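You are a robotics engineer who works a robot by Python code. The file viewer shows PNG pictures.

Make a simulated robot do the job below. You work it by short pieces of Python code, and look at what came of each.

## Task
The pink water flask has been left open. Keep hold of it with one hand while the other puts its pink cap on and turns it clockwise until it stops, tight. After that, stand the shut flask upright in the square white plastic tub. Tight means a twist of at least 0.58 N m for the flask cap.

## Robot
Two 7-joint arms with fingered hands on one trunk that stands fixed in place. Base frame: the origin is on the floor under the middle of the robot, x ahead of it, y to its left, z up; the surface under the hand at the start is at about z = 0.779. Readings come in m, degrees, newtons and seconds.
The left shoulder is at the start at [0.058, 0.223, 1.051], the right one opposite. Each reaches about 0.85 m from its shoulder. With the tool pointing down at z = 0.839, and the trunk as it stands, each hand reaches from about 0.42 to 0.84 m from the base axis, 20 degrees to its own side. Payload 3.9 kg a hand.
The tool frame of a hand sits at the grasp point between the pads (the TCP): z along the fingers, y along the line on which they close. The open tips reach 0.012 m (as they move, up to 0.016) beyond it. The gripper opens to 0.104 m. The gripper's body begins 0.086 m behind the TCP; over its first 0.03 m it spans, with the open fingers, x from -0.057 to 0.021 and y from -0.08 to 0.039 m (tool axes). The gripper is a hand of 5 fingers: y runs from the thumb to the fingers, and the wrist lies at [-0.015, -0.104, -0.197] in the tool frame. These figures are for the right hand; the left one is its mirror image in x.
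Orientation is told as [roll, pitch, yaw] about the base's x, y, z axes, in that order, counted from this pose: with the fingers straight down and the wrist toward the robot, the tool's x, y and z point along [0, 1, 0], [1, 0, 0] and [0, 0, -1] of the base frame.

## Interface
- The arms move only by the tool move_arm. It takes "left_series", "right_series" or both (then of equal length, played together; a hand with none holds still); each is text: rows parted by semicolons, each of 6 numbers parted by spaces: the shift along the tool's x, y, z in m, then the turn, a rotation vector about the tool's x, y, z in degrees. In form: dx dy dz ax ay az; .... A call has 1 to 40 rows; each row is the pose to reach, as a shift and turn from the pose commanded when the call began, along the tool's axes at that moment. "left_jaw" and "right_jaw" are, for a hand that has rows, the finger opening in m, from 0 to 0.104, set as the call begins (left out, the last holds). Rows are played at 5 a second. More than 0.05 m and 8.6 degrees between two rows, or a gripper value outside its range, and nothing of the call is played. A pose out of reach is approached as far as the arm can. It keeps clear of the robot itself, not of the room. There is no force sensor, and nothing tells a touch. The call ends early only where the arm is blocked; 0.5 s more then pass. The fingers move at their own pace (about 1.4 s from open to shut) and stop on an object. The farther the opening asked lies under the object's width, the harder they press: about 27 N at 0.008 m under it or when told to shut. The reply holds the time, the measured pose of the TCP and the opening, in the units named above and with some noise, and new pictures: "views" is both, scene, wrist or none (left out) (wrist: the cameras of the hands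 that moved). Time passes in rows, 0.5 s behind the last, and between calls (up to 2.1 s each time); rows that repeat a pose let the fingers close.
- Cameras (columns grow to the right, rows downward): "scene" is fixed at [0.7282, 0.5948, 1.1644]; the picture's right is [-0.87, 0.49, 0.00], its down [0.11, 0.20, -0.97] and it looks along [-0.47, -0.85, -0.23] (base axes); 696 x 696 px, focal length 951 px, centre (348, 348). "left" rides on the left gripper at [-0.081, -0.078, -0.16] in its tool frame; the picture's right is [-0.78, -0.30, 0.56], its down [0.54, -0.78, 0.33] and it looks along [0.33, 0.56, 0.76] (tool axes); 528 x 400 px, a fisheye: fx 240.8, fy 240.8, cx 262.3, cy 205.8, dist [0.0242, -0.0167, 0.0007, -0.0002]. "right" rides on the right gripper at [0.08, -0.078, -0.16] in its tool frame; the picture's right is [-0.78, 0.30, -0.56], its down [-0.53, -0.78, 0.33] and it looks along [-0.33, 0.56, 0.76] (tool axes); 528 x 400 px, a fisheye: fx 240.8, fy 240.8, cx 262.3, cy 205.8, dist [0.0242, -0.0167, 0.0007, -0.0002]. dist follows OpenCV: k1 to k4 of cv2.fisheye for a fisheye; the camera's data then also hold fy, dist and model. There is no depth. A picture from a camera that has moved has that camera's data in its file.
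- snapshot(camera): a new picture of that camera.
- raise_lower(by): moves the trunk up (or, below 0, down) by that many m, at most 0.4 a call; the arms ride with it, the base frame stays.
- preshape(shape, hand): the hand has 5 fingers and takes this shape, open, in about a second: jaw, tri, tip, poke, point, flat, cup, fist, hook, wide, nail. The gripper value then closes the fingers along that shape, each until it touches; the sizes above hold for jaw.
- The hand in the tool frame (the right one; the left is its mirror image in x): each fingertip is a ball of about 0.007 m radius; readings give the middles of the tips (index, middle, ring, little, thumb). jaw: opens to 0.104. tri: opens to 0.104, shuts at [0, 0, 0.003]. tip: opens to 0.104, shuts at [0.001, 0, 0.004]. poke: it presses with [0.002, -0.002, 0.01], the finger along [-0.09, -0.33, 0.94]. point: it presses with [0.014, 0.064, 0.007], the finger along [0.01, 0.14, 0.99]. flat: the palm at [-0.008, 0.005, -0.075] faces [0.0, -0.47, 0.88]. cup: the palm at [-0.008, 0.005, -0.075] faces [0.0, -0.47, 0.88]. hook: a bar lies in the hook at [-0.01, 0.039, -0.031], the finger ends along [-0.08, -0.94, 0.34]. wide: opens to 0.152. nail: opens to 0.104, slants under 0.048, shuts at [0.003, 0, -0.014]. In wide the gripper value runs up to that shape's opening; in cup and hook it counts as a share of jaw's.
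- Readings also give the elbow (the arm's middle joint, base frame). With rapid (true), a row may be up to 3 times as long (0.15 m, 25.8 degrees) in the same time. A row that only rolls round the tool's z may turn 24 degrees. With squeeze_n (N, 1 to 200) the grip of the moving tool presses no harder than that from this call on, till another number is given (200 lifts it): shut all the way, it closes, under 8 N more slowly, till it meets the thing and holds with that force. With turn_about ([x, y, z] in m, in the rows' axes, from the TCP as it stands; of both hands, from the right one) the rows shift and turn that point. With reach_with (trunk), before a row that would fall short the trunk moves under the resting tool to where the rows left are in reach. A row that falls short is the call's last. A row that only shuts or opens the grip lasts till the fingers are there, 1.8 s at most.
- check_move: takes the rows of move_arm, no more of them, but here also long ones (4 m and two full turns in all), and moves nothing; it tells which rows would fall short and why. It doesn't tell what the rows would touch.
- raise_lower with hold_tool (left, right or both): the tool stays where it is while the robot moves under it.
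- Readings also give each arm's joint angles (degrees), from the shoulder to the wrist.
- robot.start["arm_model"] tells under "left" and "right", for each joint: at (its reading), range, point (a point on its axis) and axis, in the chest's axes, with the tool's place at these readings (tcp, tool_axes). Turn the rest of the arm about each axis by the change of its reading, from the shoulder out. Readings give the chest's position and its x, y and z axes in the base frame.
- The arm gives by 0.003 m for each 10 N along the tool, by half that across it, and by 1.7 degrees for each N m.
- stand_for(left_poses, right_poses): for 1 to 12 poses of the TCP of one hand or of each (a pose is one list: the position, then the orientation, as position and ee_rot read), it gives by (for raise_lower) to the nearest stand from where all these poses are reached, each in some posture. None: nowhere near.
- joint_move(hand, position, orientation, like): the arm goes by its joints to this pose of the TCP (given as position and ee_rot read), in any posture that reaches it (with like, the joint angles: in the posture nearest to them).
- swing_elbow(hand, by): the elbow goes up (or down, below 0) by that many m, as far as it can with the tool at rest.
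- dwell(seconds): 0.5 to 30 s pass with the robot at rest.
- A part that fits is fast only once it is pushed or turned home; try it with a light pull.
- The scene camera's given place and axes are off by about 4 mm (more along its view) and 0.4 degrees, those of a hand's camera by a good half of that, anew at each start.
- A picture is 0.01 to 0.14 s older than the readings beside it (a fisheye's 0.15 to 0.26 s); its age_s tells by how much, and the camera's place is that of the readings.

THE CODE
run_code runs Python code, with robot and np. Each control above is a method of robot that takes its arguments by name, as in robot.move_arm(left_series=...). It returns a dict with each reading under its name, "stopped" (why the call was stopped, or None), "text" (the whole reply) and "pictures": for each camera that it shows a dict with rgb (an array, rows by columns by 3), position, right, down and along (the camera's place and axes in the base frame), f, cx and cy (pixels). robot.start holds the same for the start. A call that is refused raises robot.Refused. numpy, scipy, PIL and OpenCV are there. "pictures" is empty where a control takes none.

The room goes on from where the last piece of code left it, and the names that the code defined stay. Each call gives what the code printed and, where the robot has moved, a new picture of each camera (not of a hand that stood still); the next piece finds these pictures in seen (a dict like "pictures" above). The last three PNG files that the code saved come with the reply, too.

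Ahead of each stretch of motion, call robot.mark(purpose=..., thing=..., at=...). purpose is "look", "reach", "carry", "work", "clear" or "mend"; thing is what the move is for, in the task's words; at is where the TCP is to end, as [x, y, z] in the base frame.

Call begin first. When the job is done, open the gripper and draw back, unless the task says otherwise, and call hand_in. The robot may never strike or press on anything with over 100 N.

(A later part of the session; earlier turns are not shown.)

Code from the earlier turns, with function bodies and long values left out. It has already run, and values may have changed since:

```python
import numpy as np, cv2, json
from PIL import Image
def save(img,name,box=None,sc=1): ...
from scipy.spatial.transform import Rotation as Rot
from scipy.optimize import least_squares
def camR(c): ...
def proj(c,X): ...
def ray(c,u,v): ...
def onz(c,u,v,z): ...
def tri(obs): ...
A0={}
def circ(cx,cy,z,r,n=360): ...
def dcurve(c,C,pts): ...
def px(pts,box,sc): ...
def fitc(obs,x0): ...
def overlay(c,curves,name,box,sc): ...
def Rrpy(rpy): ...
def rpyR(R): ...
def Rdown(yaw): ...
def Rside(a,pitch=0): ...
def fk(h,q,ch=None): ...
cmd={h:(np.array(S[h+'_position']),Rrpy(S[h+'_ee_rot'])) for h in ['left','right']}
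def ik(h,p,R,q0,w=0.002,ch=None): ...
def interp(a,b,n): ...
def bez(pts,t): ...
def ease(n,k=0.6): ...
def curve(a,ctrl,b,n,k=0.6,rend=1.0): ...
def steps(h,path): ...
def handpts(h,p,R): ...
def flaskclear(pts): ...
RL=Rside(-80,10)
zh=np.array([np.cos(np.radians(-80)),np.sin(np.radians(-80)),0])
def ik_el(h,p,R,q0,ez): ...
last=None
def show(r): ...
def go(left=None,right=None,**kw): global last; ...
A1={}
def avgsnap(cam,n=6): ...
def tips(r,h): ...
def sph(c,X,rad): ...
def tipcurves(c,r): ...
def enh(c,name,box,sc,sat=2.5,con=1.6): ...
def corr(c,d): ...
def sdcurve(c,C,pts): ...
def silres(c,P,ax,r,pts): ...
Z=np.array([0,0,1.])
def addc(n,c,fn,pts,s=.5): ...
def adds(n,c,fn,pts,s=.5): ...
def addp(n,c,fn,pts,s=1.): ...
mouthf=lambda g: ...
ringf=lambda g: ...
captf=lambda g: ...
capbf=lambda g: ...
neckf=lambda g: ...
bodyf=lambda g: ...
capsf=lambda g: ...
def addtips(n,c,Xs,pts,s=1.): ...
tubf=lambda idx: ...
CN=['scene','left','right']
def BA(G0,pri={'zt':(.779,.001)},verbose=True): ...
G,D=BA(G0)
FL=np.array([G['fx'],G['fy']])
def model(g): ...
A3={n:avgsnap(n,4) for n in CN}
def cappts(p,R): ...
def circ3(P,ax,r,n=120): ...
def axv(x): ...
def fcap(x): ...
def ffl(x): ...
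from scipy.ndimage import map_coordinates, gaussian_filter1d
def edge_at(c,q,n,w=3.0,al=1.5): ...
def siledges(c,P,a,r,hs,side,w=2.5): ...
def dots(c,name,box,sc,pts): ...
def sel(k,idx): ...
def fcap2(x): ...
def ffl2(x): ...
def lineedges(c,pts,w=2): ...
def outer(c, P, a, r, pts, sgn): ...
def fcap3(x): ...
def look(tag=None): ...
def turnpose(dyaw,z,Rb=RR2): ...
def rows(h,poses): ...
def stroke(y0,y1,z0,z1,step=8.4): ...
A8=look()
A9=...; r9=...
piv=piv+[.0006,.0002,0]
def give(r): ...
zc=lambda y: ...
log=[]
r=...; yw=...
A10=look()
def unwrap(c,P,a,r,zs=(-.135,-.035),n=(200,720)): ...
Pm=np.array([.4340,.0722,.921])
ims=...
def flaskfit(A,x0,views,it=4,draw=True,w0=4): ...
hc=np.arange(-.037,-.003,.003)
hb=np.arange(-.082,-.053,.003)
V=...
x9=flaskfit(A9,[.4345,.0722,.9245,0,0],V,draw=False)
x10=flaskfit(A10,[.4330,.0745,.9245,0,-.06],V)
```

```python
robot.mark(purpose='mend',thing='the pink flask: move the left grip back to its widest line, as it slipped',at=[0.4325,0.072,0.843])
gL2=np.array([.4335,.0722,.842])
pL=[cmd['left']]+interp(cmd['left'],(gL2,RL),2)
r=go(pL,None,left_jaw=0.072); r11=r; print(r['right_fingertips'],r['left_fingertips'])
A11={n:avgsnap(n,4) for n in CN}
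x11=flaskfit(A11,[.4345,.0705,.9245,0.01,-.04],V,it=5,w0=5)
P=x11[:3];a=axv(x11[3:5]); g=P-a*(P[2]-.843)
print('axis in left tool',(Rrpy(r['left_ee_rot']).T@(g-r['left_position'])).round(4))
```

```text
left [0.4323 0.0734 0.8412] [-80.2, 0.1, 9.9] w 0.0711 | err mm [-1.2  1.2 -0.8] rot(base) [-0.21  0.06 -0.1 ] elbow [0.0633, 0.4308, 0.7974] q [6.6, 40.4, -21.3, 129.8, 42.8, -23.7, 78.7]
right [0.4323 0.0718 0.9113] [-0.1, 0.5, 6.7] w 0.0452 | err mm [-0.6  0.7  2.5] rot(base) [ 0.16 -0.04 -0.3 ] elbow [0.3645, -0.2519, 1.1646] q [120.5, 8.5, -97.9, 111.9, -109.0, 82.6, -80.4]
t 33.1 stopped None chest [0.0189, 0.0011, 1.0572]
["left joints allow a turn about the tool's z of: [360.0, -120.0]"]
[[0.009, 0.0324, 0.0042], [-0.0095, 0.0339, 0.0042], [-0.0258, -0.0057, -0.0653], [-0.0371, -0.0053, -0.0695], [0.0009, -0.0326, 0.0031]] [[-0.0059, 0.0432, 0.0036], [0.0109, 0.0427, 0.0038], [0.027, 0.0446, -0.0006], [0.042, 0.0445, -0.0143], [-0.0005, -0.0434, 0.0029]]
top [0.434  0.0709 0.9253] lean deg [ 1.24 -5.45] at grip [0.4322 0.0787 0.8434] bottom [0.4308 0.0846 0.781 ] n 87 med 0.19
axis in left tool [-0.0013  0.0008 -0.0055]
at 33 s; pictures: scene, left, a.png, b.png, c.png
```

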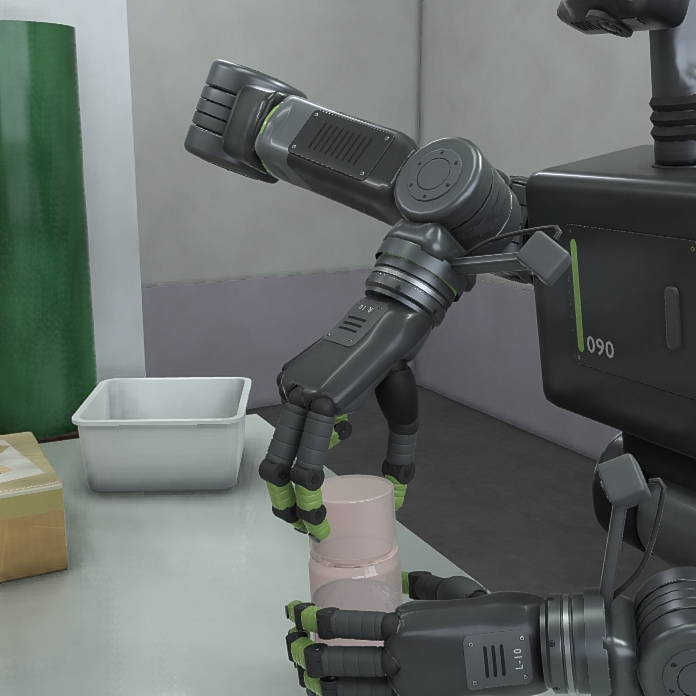

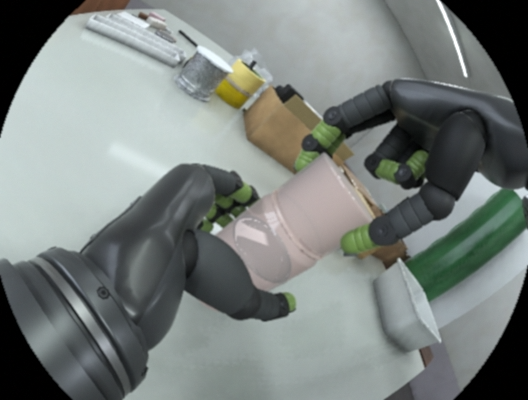

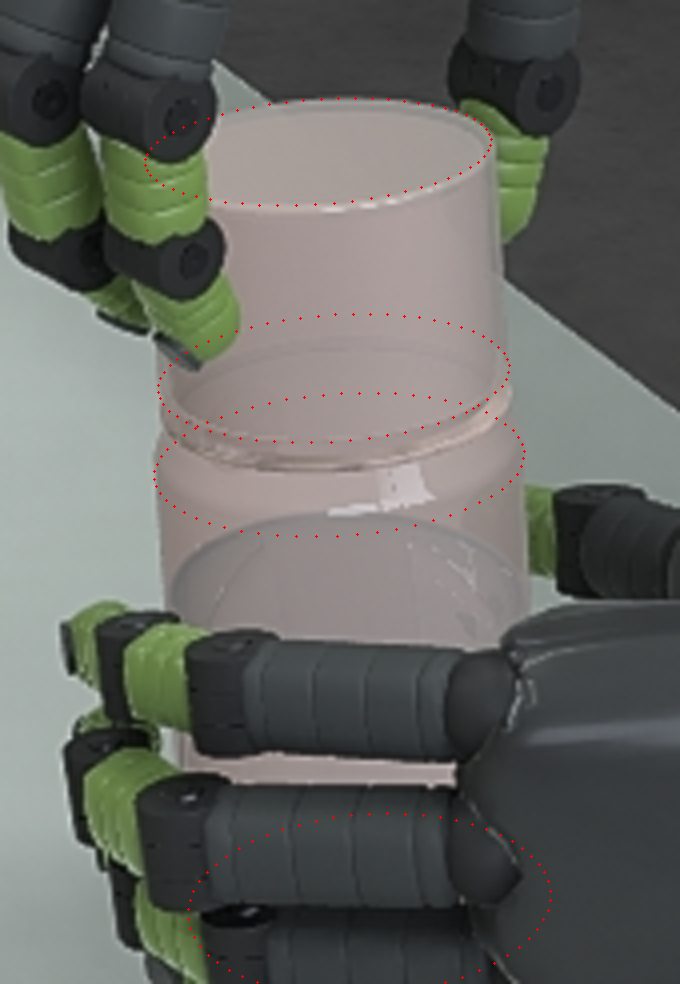

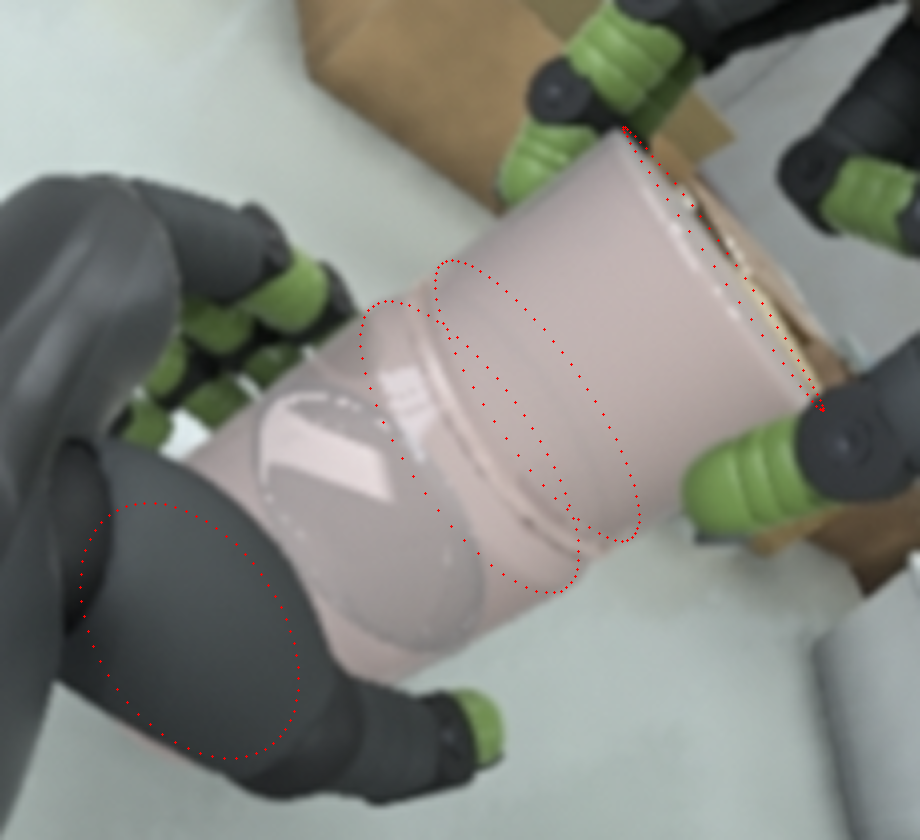

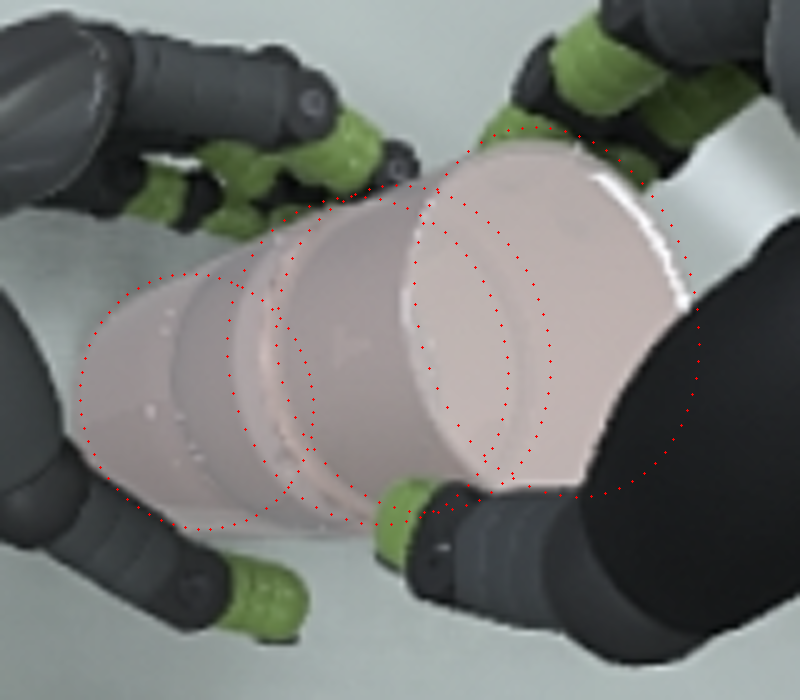

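```python
a=axv(x11[3:5]-np.radians([.4,-.1])); bot=x11[:3]-.145*a
ld=np.r_[a[:2],0]/np.linalg.norm(a[:2]); edge=bot+.026*ld; edge[2]=.779
w=np.cross(a,Z); w=w/np.linalg.norm(w)*np.arccos(a[2])
p0,Rc=cmd['right']
pR=[]
for t in ease(4):
    Q=Rot.from_rotvec(w*t).as_matrix(); pR.append((edge+Q@(p0-edge)+[0,0,.0012*t],Q@Rc))
gL3=np.array([.4315,.0848,.842])
pL=[(cmd['left'][0]+(gL3-cmd['left'][0])*t,RL) for t in ease(4)]
print(pR[-1][0].round(4),rpyR(pR[-1][1]).round(1))
r=go(pL,pR); r12=r
A12={n:avgsnap(n,4) for n in CN}
x12=flaskfit(A12,[.432,.084,.924,0.0,0],V,it=5,w0=5)
def inleft(x,r):
    P=x[:3];a=axv(x[3:5]); g=P-a*(P[2]-r['left_position'][2]); d=g-r['left_position']
    print('axis from left TCP: along %.4f across %.4f'%(d@zh,d@RL[:,1])); return d
d=inleft(x12,r)
```

```text
[0.431  0.0832 0.9082] [-5.7  0.4  7. ]
left [0.431  0.0844 0.8438] [-80.2, 0.1, 9.9] w 0.0711 | err mm [-0.5 -0.4  1.8] rot(base) [-0.21  0.06 -0.1 ] elbow [0.0582, 0.4447, 0.8082] q [5.6, 43.9, -20.3, 129.9, 45.3, -21.2, 78.6]
right [0.4294 0.0841 0.9096] [-5.6, 0.2, 6.9] w 0.0451 | err mm [-1.6  0.9  1.4] rot(base) [ 0.07 -0.16 -0.05] elbow [0.3624, -0.2219, 1.1735] q [121.8, 2.9, -98.7, 107.8, -107.2, 86.1, -82.1]
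t 34.4 stopped None chest [0.0189, 0.0011, 1.0571]
["left joints allow a turn about the tool's z of: [360.0, -120.0]", "right joints allow a turn about the tool's z of: [80.0, -70.0]"]
top [0.432  0.0844 0.9243] lean deg [0.47 0.18] at grip [0.4313 0.0841 0.843 ] bottom [0.4308 0.084  0.7793] n 85 med 0.12
axis from left TCP: along 0.0003 across 0.0003
at 34 s; pictures: scene, right, left, a.png, b.png, c.png
```

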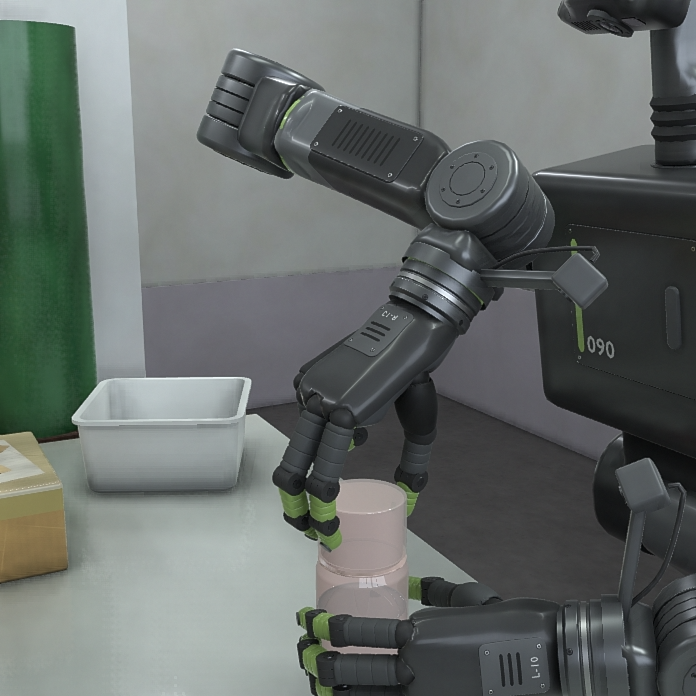

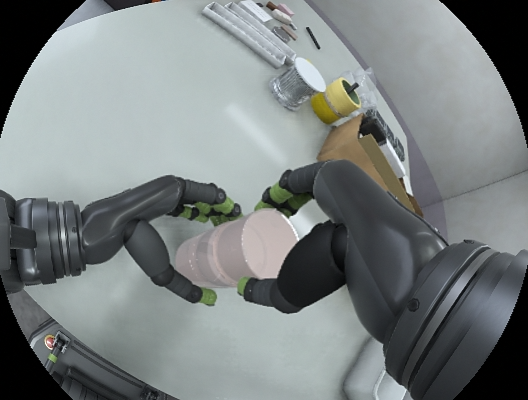

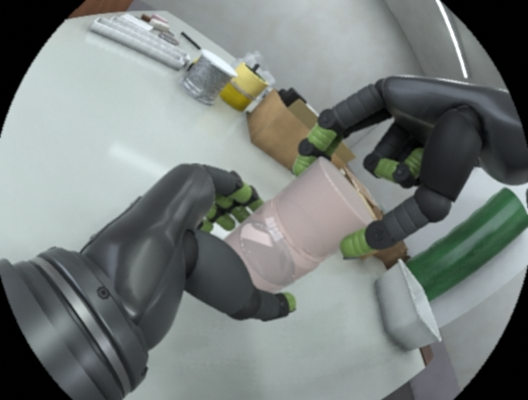

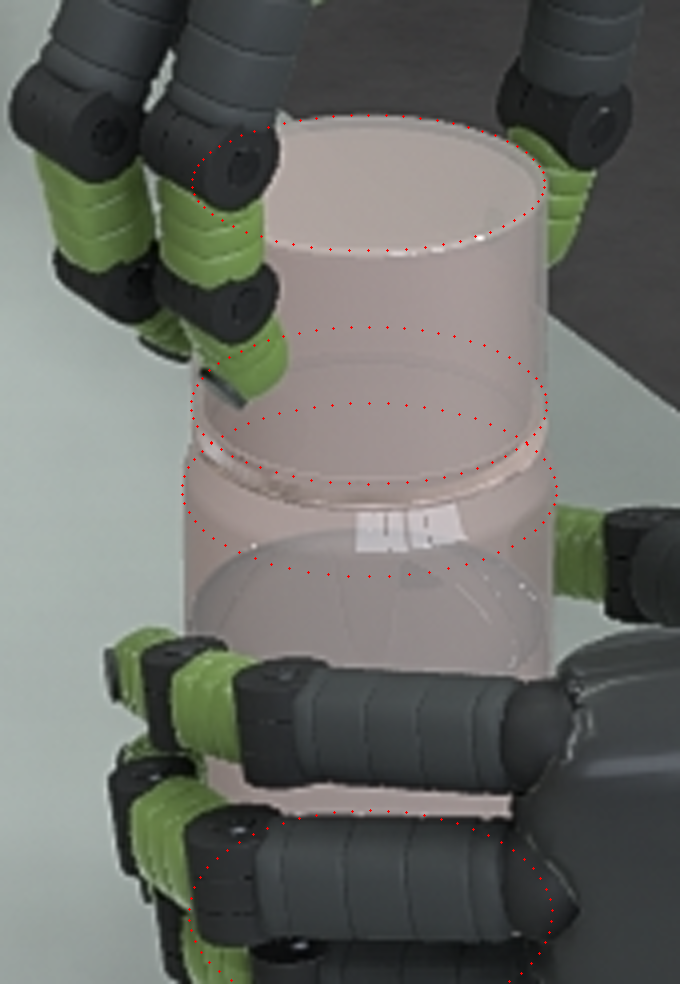

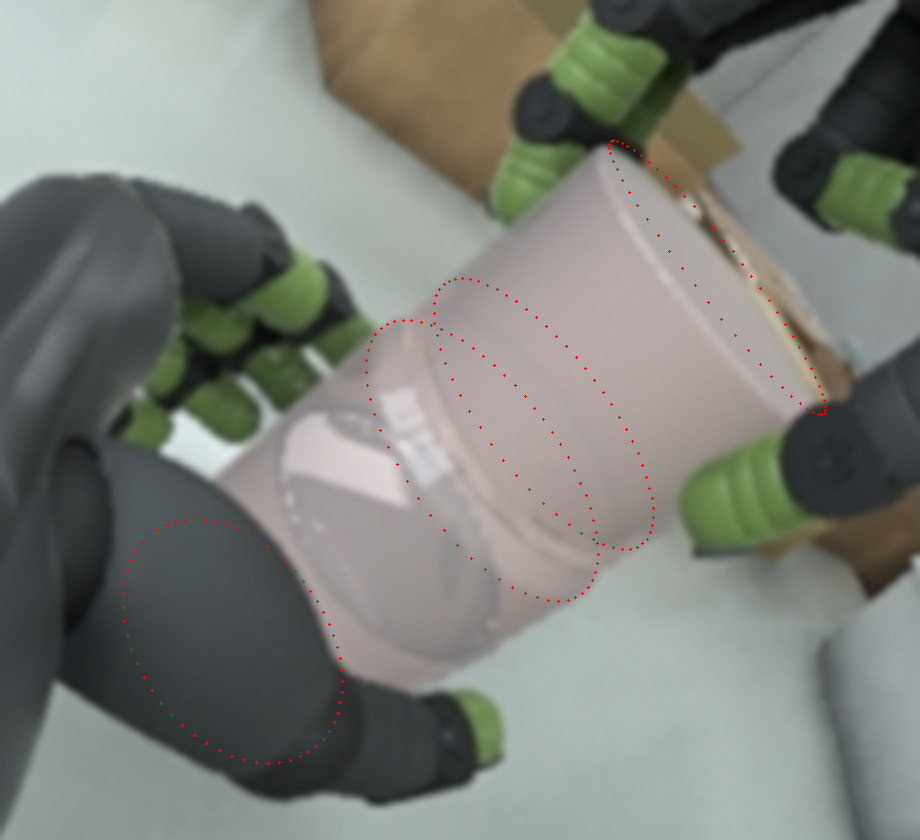

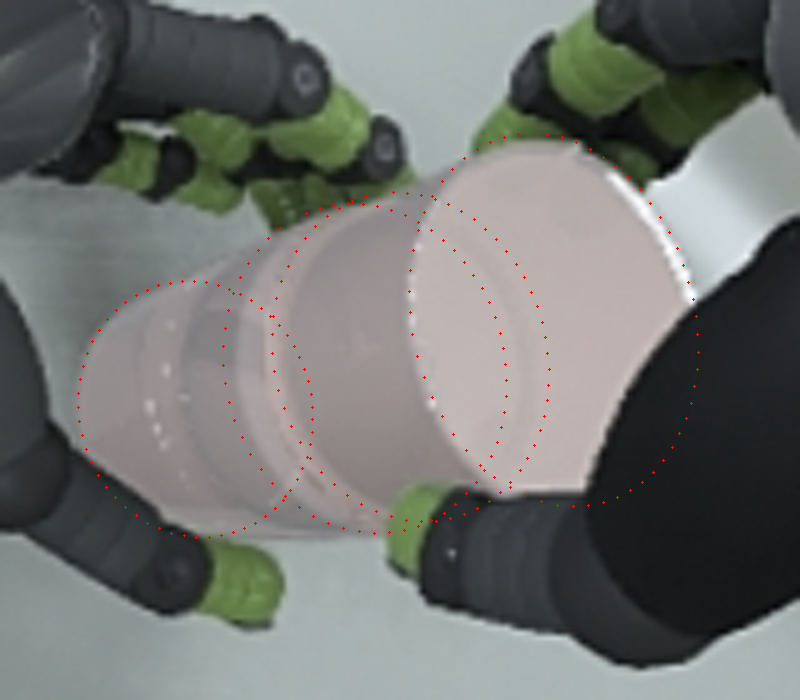

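```python
robot.mark(purpose='work',thing='the pink cap: hold the flask and turn the cap tight',at=[float(v) for v in cmd['right'][0]])
r=go([cmd['left']]*4,None,left_jaw=0.0); print(r['left_fingertips']); r13=r
A13={n:avgsnap(n,3) for n in CN}
def yawerr(r,h): return Rot.from_matrix(Rrpy(r[h+'_ee_rot'])@cmd[h][1].T).as_rotvec(degrees=True)[2]
base={h:yawerr(r12,h) for h in ['left','right']}
def give(r): return round(float(base['left']-yawerr(r,'left')),2),round(float(yawerr(r,'right')-base['right']),2)
print('give',give(r))
pb,Rb=cmd['right']; piv=pb+Rb@np.array([0,.001,.003]); piv=piv
def tp(dy):
    Q=Rot.from_rotvec(Z*np.radians(dy)).as_matrix(); return (piv+Q@(pb-piv),Q@Rb)
yw=0
for dy in [10]:
    r=go(None,[tp(yw-dy*t) for t in (1/3,2/3,1)]); yw-=dy
    print('TURNED',yw,'give L,R',give(r),r['right_fingertips'],r['left_fingertips'])
A14={n:avgsnap(n,4) for n in CN}
x14=flaskfit(A14,x12,V,it=4); d=inleft(x14,r)
```

```text
left [0.4305 0.0843 0.8434] [-80.2, 0.0, 9.9] w 0.0508 | err mm [-1.  -0.5  1.4] rot(base) [-0.2  -0.03 -0.1 ] elbow [0.0597, 0.4453, 0.806] q [5.5, 43.9, -20.3, 129.9, 45.3, -21.1, 78.6]
right [0.4294 0.0845 0.9097] [-5.6, 0.2, 6.9] w 0.0453 | err mm [-1.6  1.3  1.5] rot(base) [ 0.07 -0.16 -0.05] elbow [0.3631, -0.2191, 1.1705] q [121.7, 2.8, -98.7, 107.7, -107.1, 86.1, -82.2]
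t 35.9 stopped None chest [0.0188, 0.001, 1.0571]
["left joints allow a turn about the tool's z of: [360.0, -120.0]"]
[[-0.0059, 0.0335, 0.0041], [0.0108, 0.0355, 0.0037], [0.0283, 0.0345, 0.0005], [0.0418, 0.0301, -0.0121], [0.0003, -0.0355, 0.0033]]
give (0.0, 0.0)
left [0.4306 0.0844 0.8436] [-80.1, 0.2, 9.2] w 0.0501 | err mm [-0.9 -0.4  1.6] rot(base) [-0.13  0.18 -0.8 ] elbow [0.0615, 0.4478, 0.8152] q [6.2, 44.8, -21.0, 129.6, 46.4, -20.6, 78.3]
right [0.4303 0.0866 0.9089] [-5.7, 0.0, -2.4] w 0.0446 | err mm [-0.7  3.3  0.7] rot(base) [-0.07 -0.37  0.65] elbow [0.3642, -0.2009, 1.1736] q [122.0, -0.2, -98.9, 104.7, -104.7, 90.9, -74.8]
t 37.0 stopped None chest [0.019, 0.0015, 1.0572]
["right joints allow a turn about the tool's z of: [70.0, -80.0]"]
TURNED -10 give L,R (0.7, 0.7) [[0.0104, 0.0315, 0.0039], [-0.0082, 0.0338, 0.0033], [-0.0258, -0.0057, -0.0653], [-0.0371, -0.0053, -0.0695], [-0.005, -0.033, 0.0023]] [[-0.0062, 0.035, 0.0048], [0.0108, 0.0355, 0.0037], [0.0283, 0.0345, 0.0005], [0.0418, 0.0301, -0.0121], [0.0003, -0.0355, 0.0032]]
top [0.432  0.0833 0.9242] lean deg [ 0.41 -0.66] at grip [0.4314 0.0843 0.843 ] bottom [0.431  0.085  0.7792] n 78 med 0.22
axis from left TCP: along 0.0003 across 0.0008
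at 37 s; pictures: scene, right, left, a.png, b.png, c.png
```

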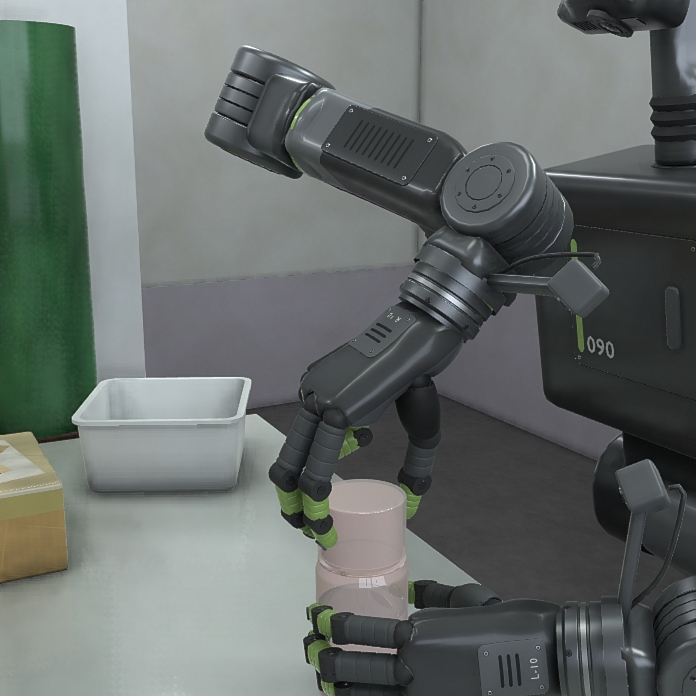

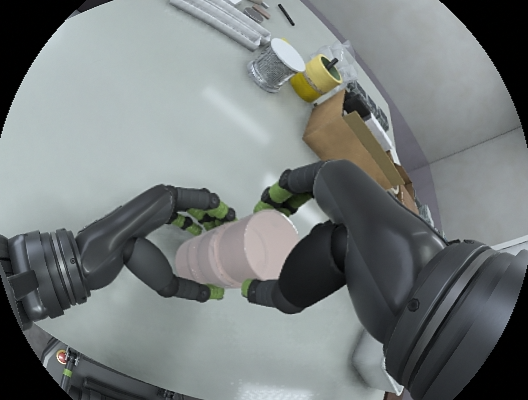

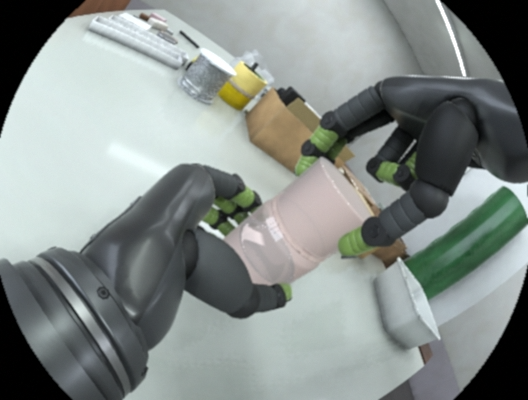

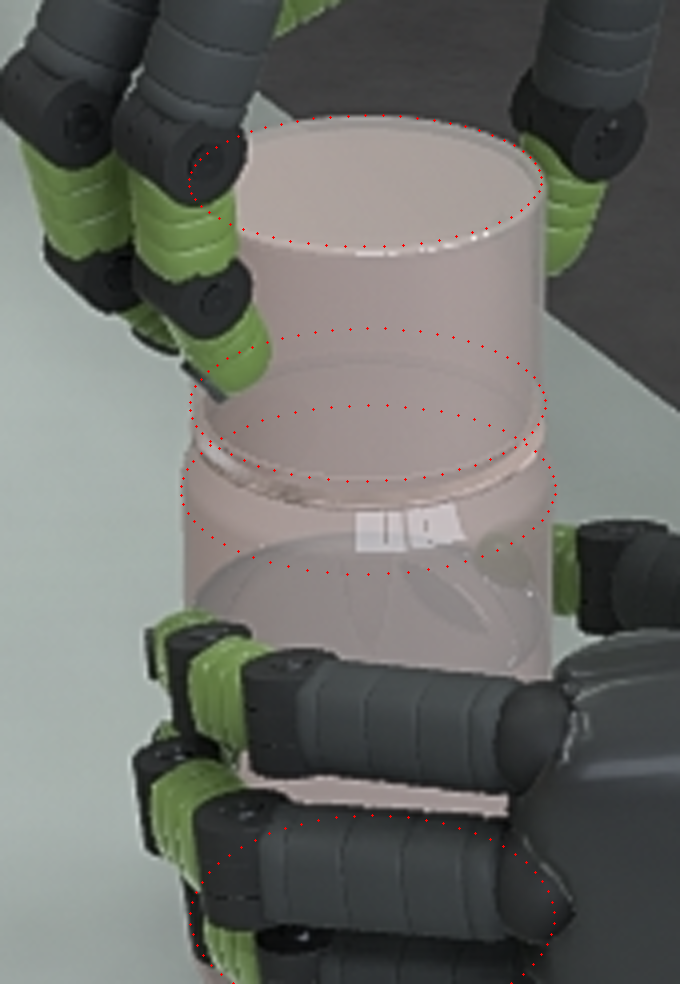

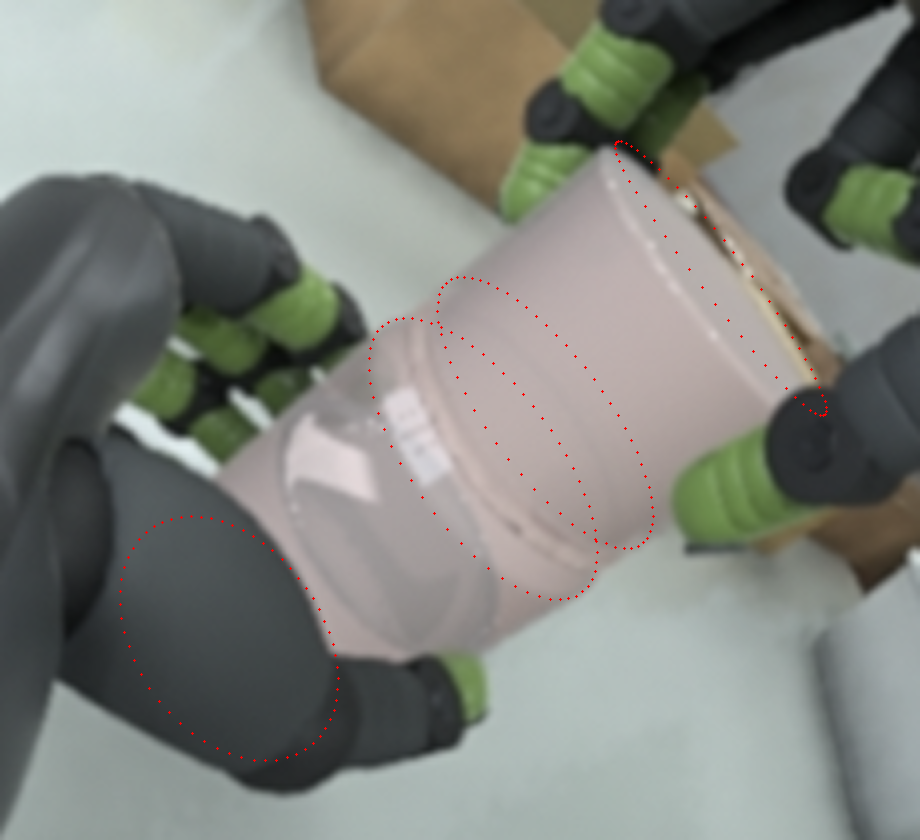

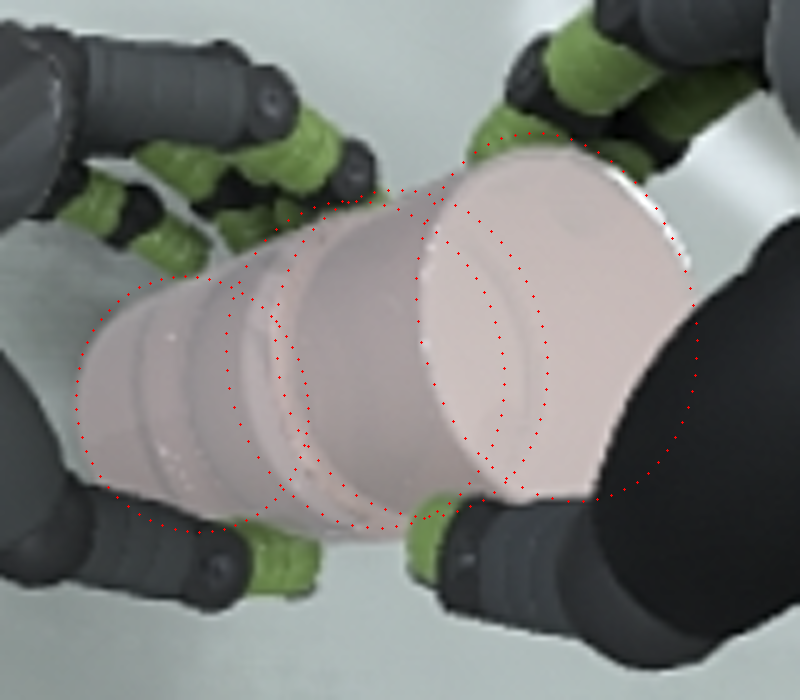

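```python
prev=0.7
for dy in [7,6]:
    r=go(None,[tp(yw-dy*t) for t in (.5,1)]); yw-=dy; g=give(r)
    print('TURNED',yw,'give L,R',g,r['right_fingertips'],r['left_fingertips'])
    if np.mean(g)>1.25 or np.mean(g)<prev+0.1: break
    prev=np.mean(g)
A15={n:avgsnap(n,4) for n in CN}; r15=r
x15=flaskfit(A15,x14,V,it=4); d=inleft(x15,r)
```

```text
left [0.4305 0.084  0.8437] [-80.1, 0.1, 8.8] w 0.0503 | err mm [-1.  -0.8  1.7] rot(base) [-0.11  0.08 -1.2 ] elbow [0.0644, 0.4497, 0.8161] q [6.7, 45.4, -21.4, 129.6, 47.1, -20.4, 78.2]
right [0.431  0.0849 0.9093] [-5.5, 0.2, -8.8] w 0.0444 | err mm [-0.1  1.5  1.1] rot(base) [ 0.12 -0.19  1.25] elbow [0.3641, -0.1913, 1.1667] q [121.3, -1.9, -98.1, 102.3, -103.1, 95.0, -70.4]
t 37.8 stopped None chest [0.019, 0.0021, 1.0557]
["right joints allow a turn about the tool's z of: [60.0, -80.0]"]
TURNED -17 give L,R (1.1, 1.3) [[0.0104, 0.0315, 0.0039], [-0.0062, 0.0338, 0.0044], [-0.0258, -0.0057, -0.0653], [-0.0371, -0.0053, -0.0695], [-0.0032, -0.0346, 0.0028]] [[-0.0073, 0.0347, 0.0041], [0.0108, 0.0355, 0.0037], [0.028, 0.0348, 0.0002], [0.0418, 0.0301, -0.0121], [0.0003, -0.0355, 0.0032]]
left [0.4302 0.0838 0.8436] [-80.1, 0.2, 8.5] w 0.0491 | err mm [-1.3 -1.   1.6] rot(base) [-0.13  0.18 -1.5 ] elbow [0.0624, 0.4535, 0.8147] q [6.8, 45.7, -21.7, 129.4, 47.9, -19.9, 77.7]
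right [0.4307 0.0846 0.9091] [-5.6, 0.2, -14.8] w 0.0448 | err mm [-0.4  1.1  0.9] rot(base) [ 0.   -0.18  1.25] elbow [0.3646, -0.1831, 1.153] q [118.1, -3.3, -95.7, 99.9, -103.9, 101.1, -66.7]
t 38.7 stopped None chest [0.0203, 0.0006, 1.0574]
["right joints allow a turn about the tool's z of: [50.0, -90.0]"]
TURNED -23 give L,R (1.4, 1.3) [[0.0087, 0.0317, 0.0043], [-0.0075, 0.0332, 0.0033], [-0.0258, -0.0057, -0.0653], [-0.0371, -0.0053, -0.0695], [-0.0019, -0.0342, 0.0026]] [[-0.0073, 0.0347, 0.0041], [0.0108, 0.0355, 0.0037], [0.0272, 0.0336, 0.0003], [0.0418, 0.0301, -0.0121], [0.0014, -0.0356, 0.0032]]
top [0.4316 0.0831 0.9241] lean deg [ 0.04 -0.2 ] at grip [0.4315 0.0834 0.843 ] bottom [0.4315 0.0836 0.7791] n 82 med 0.21
axis from left TCP: along 0.0006 across 0.0013
at 39 s; pictures: scene, right, a.png, b.png, c.png
```

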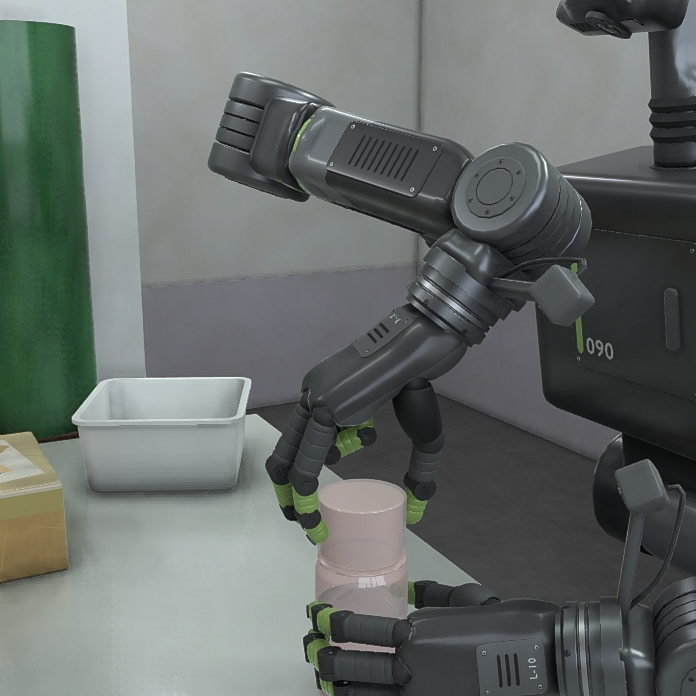

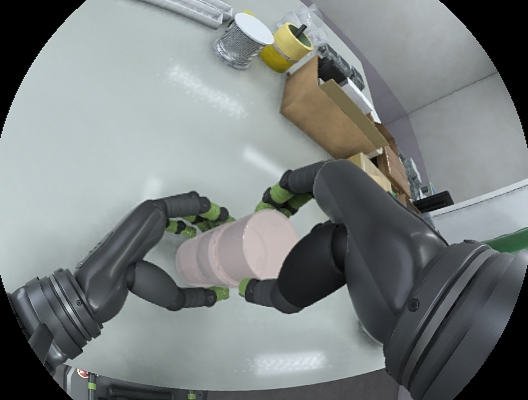

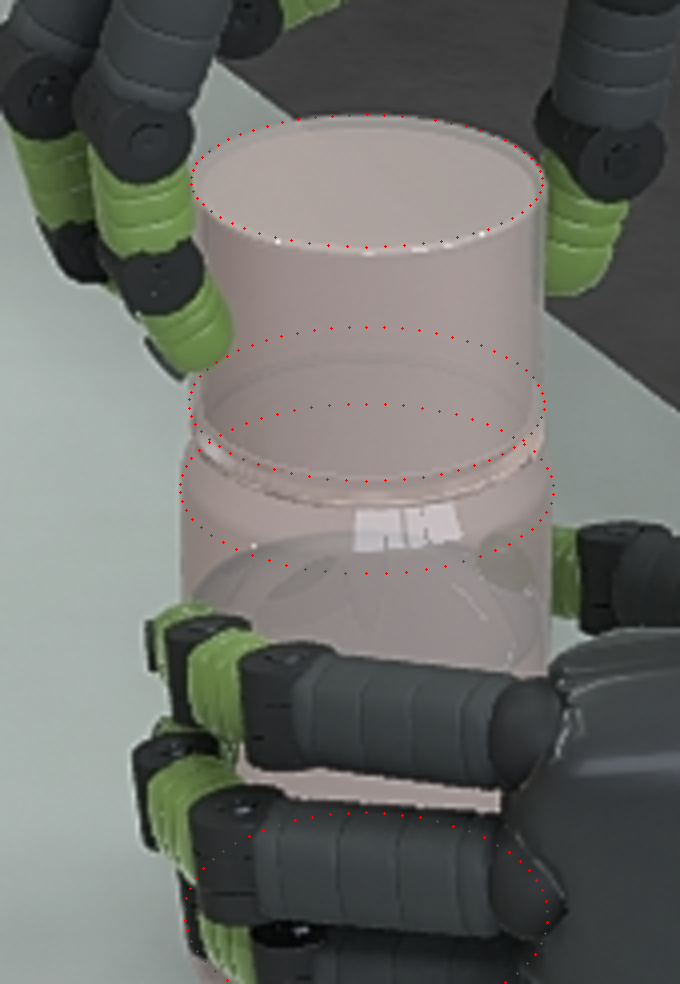

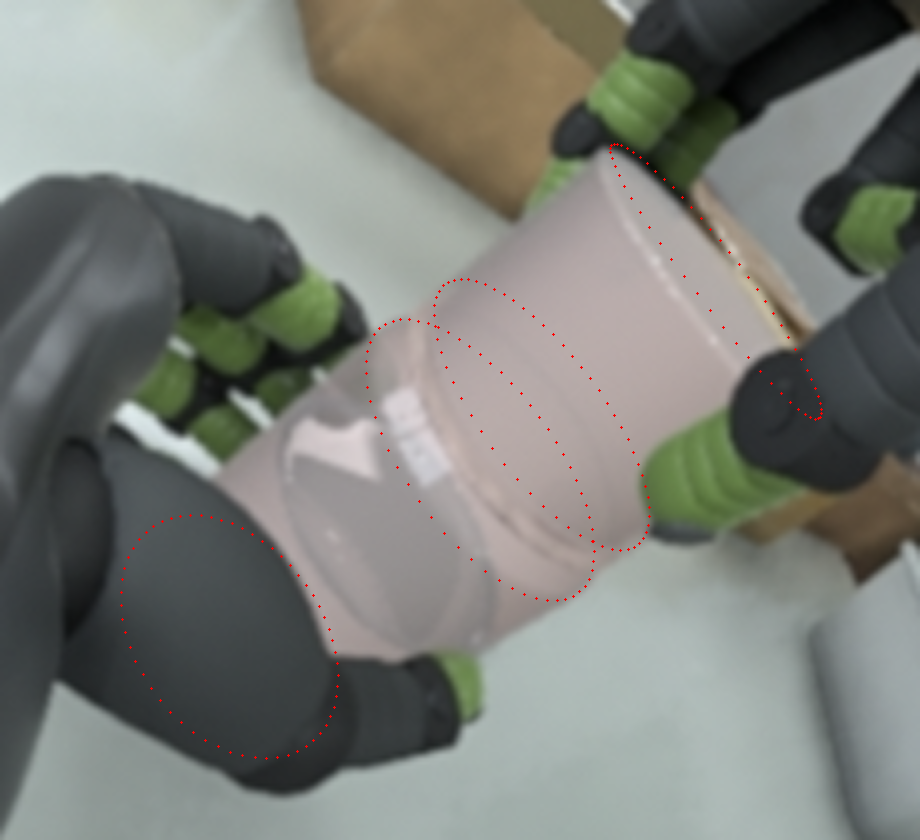

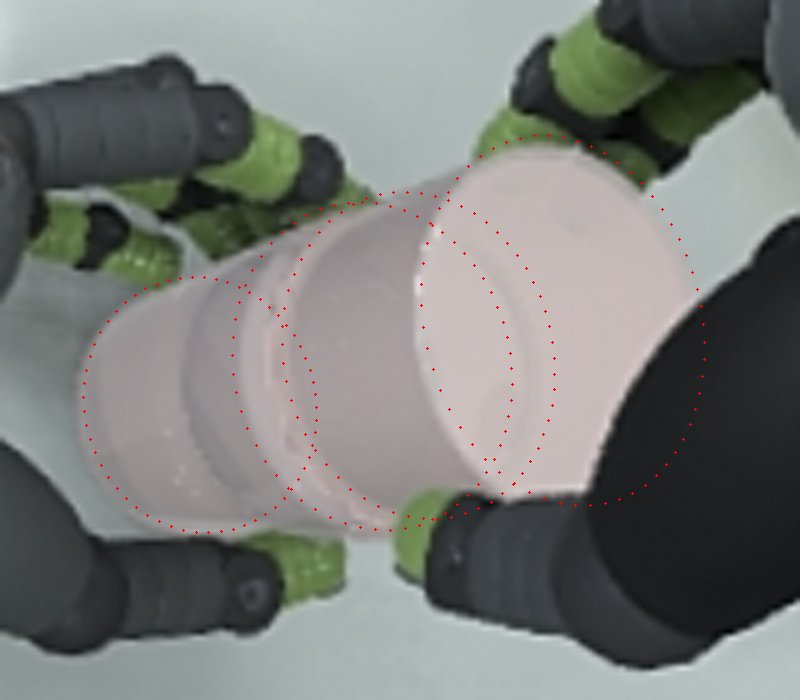

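```python
g1=cv2.cvtColor(A13['left']['rgb'],cv2.COLOR_RGB2GRAY); g2=cv2.cvtColor(A15['left']['rgb'],cv2.COLOR_RGB2GRAY)
m=np.zeros_like(g1); m[15:125,100:290]=255
f1=cv2.goodFeaturesToTrack(g1,60,.03,5,mask=m); f2,st,_=cv2.calcOpticalFlowPyrLK(g1,g2,f1,None)
c=A13['left']; ok=st.ravel()==1
d1=np.array([ray(c,*p) for p in f1[ok,0]]); d2=np.array([ray(c,*p) for p in f2[ok,0]])
# known rough depth: things on the table
X=np.array([c['position']+d*((.81-c['position'][2])/d[2]) for d in d1]); good=(d1[:,2]<-.12)
T0=np.array(r13['left_position'])
def f(w):
    Q=Rot.from_rotvec([0,0,w[0]]).as_matrix(); cc=dict(c); cc['position']=T0+Q@(c['position']-T0)
    for k in ['right','down','along']: cc[k]=Q@c[k]
    return (proj(cc,X[good])-f2[ok,0][good]).ravel()
s=least_squares(f,[0.],loss='soft_l1'); print('left hand yaw give from picture',np.degrees(s.x).round(2),'n',good.sum(),'rms',np.std(s.fun).round(2))
TUB=np.array([.4025,-.402])
print('green cylinder base',tri([(corr(A0['scene'],D['scene']),20,400),(corr(A0['right'],D['right']),325,345)])[0].round(2))
pc,Rc=cmd['right']
for dyaw in [0,15,30]:
    Rt=Rot.from_rotvec(Z*np.radians(dyaw)).as_matrix()@Rc
    hovT=np.r_[TUB,1.02]
    pR=curve(cmd['right'],[pc+[0,0,.10],np.r_[pc[:2]+[0,-.08],1.06],np.r_[TUB+[0,.06],1.07]],(hovT,Rt),20)
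    print(dyaw,steps('right',pR),robot.check_move(right_series=rows('right',pR+[(np.r_[TUB,.91],Rt),(np.r_[TUB,1.03],Rt)]))['text'].split('\n')[0])
    q=np.array(r15['right_joint angles'])
    for p,R in pR[1::3]+[(np.r_[TUB,.91],Rt)]:
        q,e=ik('right',p,R,q); pts=fk('right',q)[2]
        if dyaw==15: print(p.round(3),q.round(0),round(e,2),pts[3].round(2))
```

```text
left hand yaw give from picture [-1.31] n 43 rms 0.64
green cylinder base [ 0.5  -0.72  0.79]
0 (np.float64(0.0475), np.float64(0.0)) every row is in reach
15 (np.float64(0.0475), np.float64(0.97)) every row is in reach
[0.431 0.082 0.93 ] [ 120.   -3.  -94.   99. -102.  102.  -68.] 0.0 [ 0.36 -0.19  1.16]
[0.43  0.061 0.975] [124.   2. -90. 101. -99. 104. -73.] 0.0 [ 0.36 -0.21  1.18]
[ 0.427 -0.007  1.018] [127.  14. -86. 110. -96. 105. -80.] 0.0 [ 0.34 -0.29  1.2 ]
[ 0.419 -0.128  1.044] [129.  37. -82. 122. -94. 105. -94.] 0.0 [ 0.29 -0.41  1.19]
[ 0.41  -0.267  1.049] [ 128.   64.  -79.  127.  -94.  102. -118.] 0.0 [ 0.2  -0.51  1.13]
[ 0.404 -0.365  1.036] [ 127.   82.  -80.  124.  -95.   96. -139.] 0.0 [ 0.12 -0.54  1.09]
[ 0.402 -0.402  1.02 ] [ 125.   88.  -81.  122.  -96.   92. -148.] 0.0 [ 0.09 -0.55  1.07]
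[ 0.402 -0.402  0.91 ] [ 116.   96.  -93.  130. -108.   74. -144.] 0.0 [ 0.05 -0.55  1.05]
30 (np.float64(0.0475), np.float64(1.95)) every row is in reach
at 39 s; pictures: scene
```

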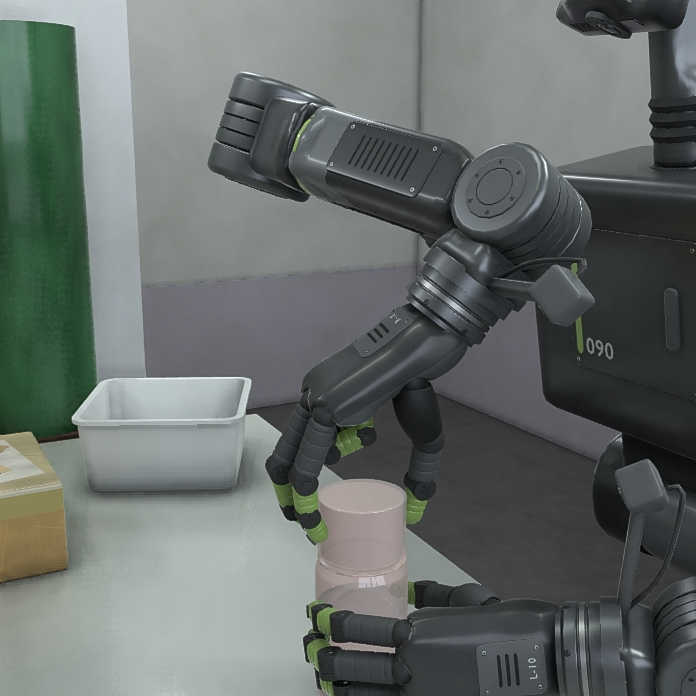

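```python
robot.mark(purpose='clear',thing='the pink flask: left hand lets go',at=[float(v) for v in cmd['left'][0]-0.12*RL[:,2]+[0,0,.04]])
r=go([cmd['left']],None,left_jaw=0.095); r16=r; print(r['right_fingertips'])
A16={n:avgsnap(n,3) for n in CN}
x16=flaskfit(A16,x15,V,it=4,draw=False)
pc,Rc=cmd['right']; N=24
if r['left_grip_width']>0.07 and np.hypot(*np.degrees(x16[3:5]))<4:
    hovT=np.r_[TUB,1.015]
    pR=curve(cmd['right'],[pc+[0,0,.10],np.r_[pc[:2]+[0,-.08],1.06],np.r_[TUB+[0,.06],1.07]],(hovT,Rc),N,k=.7)
    pl=cmd['left'][0]; endL=pl-0.12*RL[:,2]+[0,0,.04]
    pL=curve(cmd['left'],[pl-0.07*RL[:,2]],(endL,RL),9); pL+= [pL[-1]]*(N-9)
    print(steps('right',pR),[(round(p[1],2),round(p[2]-.13,3)) for p,_ in pR[12:]])
    ck=robot.check_move(left_series=rows('left',pL),right_series=rows('right',pR)); print(ck['text'].split('\n')[0])
    if ck['text'].startswith('every row'):
        robot.mark(purpose='carry',thing='the shut pink flask, into the square white tub',at=[float(v) for v in np.r_[TUB,.912]])
        r=go(pL,pR); r17=r; print(r['right_fingertips'])
        A17={n:avgsnap(n,4) for n in CN}
        enh(A17['scene'],'a.png',(50,220,290,510),4,2,1.2)
        enh(A17['right'],'b.png',(100,150,360,380),4,2,1.2)
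```

```text
left [0.431  0.0858 0.8421] [-80.1, 0.1, 9.8] w 0.0952 | err mm [-0.5  1.   0.1] rot(base) [-0.12  0.08 -0.2 ] elbow [0.0584, 0.4452, 0.8054] q [5.5, 43.7, -20.1, 130.0, 45.5, -21.4, 78.4]
right [0.4304 0.0839 0.9097] [-5.6, 0.4, -16.4] w 0.0461 | err mm [-0.7  0.4  1.5] rot(base) [ 0.06  0.01 -0.35] elbow [0.3689, -0.183, 1.1529] q [118.0, -3.7, -95.6, 99.1, -103.2, 101.8, -65.7]
t 40.1 stopped None chest [0.02, 0.0008, 1.0572]
["left joints allow a turn about the tool's z of: [360.0, -120.0]"]
[[0.0069, 0.0333, 0.0039], [-0.0089, 0.0332, 0.0037], [-0.0258, -0.0057, -0.0653], [-0.0371, -0.0053, -0.0695], [0.005, -0.0332, 0.0035]]
top [0.4302 0.0832 0.9229] lean deg [ 0.22 -0.06] at grip [0.4299 0.0833 0.843 ] bottom [0.4297 0.0833 0.7779] n 91 med 0.11
(np.float64(0.041), np.float64(0.0)) [(np.float64(-0.12), np.float64(0.913)), (np.float64(-0.16), np.float64(0.916)), (np.float64(-0.2), np.float64(0.918)), (np.float64(-0.24), np.float64(0.918)), (np.float64(-0.28), np.float64(0.916)), (np.float64(-0.31), np.float64(0.913)), (np.float64(-0.34), np.float64(0.909)), (np.float64(-0.36), np.float64(0.903)), (np.float64(-0.38), np.float64(0.898)), (np.float64(-0.39), np.float64(0.893)), (np.float64(-0.4), np.float64(0.888)), (np.float64(-0.4), np.float64(0.885))]
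every row is in reach
left [0.4103 0.2002 0.9037] [-80.3, -0.2, 9.9] w 0.0949 | err mm [-0.7 -1.   0.9] rot(base) [-0.26 -0.25 -0.1 ] elbow [0.0421, 0.5502, 1.0149] q [-42.0, 82.5, 24.4, 131.7, 53.0, 9.4, 98.1]
right [ 0.3996 -0.4019  1.0184] [-5.7, 0.2, -16.1] w 0.0456 | err mm [-2.9  0.1  3.4] rot(base) [-0.09 -0.15 -0.05] elbow [0.0973, -0.5463, 1.0793] q [136.4, 84.8, -93.1, 124.8, -101.2, 98.1, -130.8]
t 46.4 stopped None chest [0.0193, -0.0005, 1.0578]
["left joints allow a turn about the tool's z of: [360.0, -10.0]", "right joints allow a turn about the tool's z of: [100.0, -30.0]"]
[[0.0093, 0.0328, 0.0038], [-0.008, 0.0331, 0.0036], [-0.0258, -0.0057, -0.0653], [-0.0371, -0.0053, -0.0695], [0.0019, -0.0344, 0.0029]]
at 47 s; pictures: scene, right, left, a.png, b.png
```

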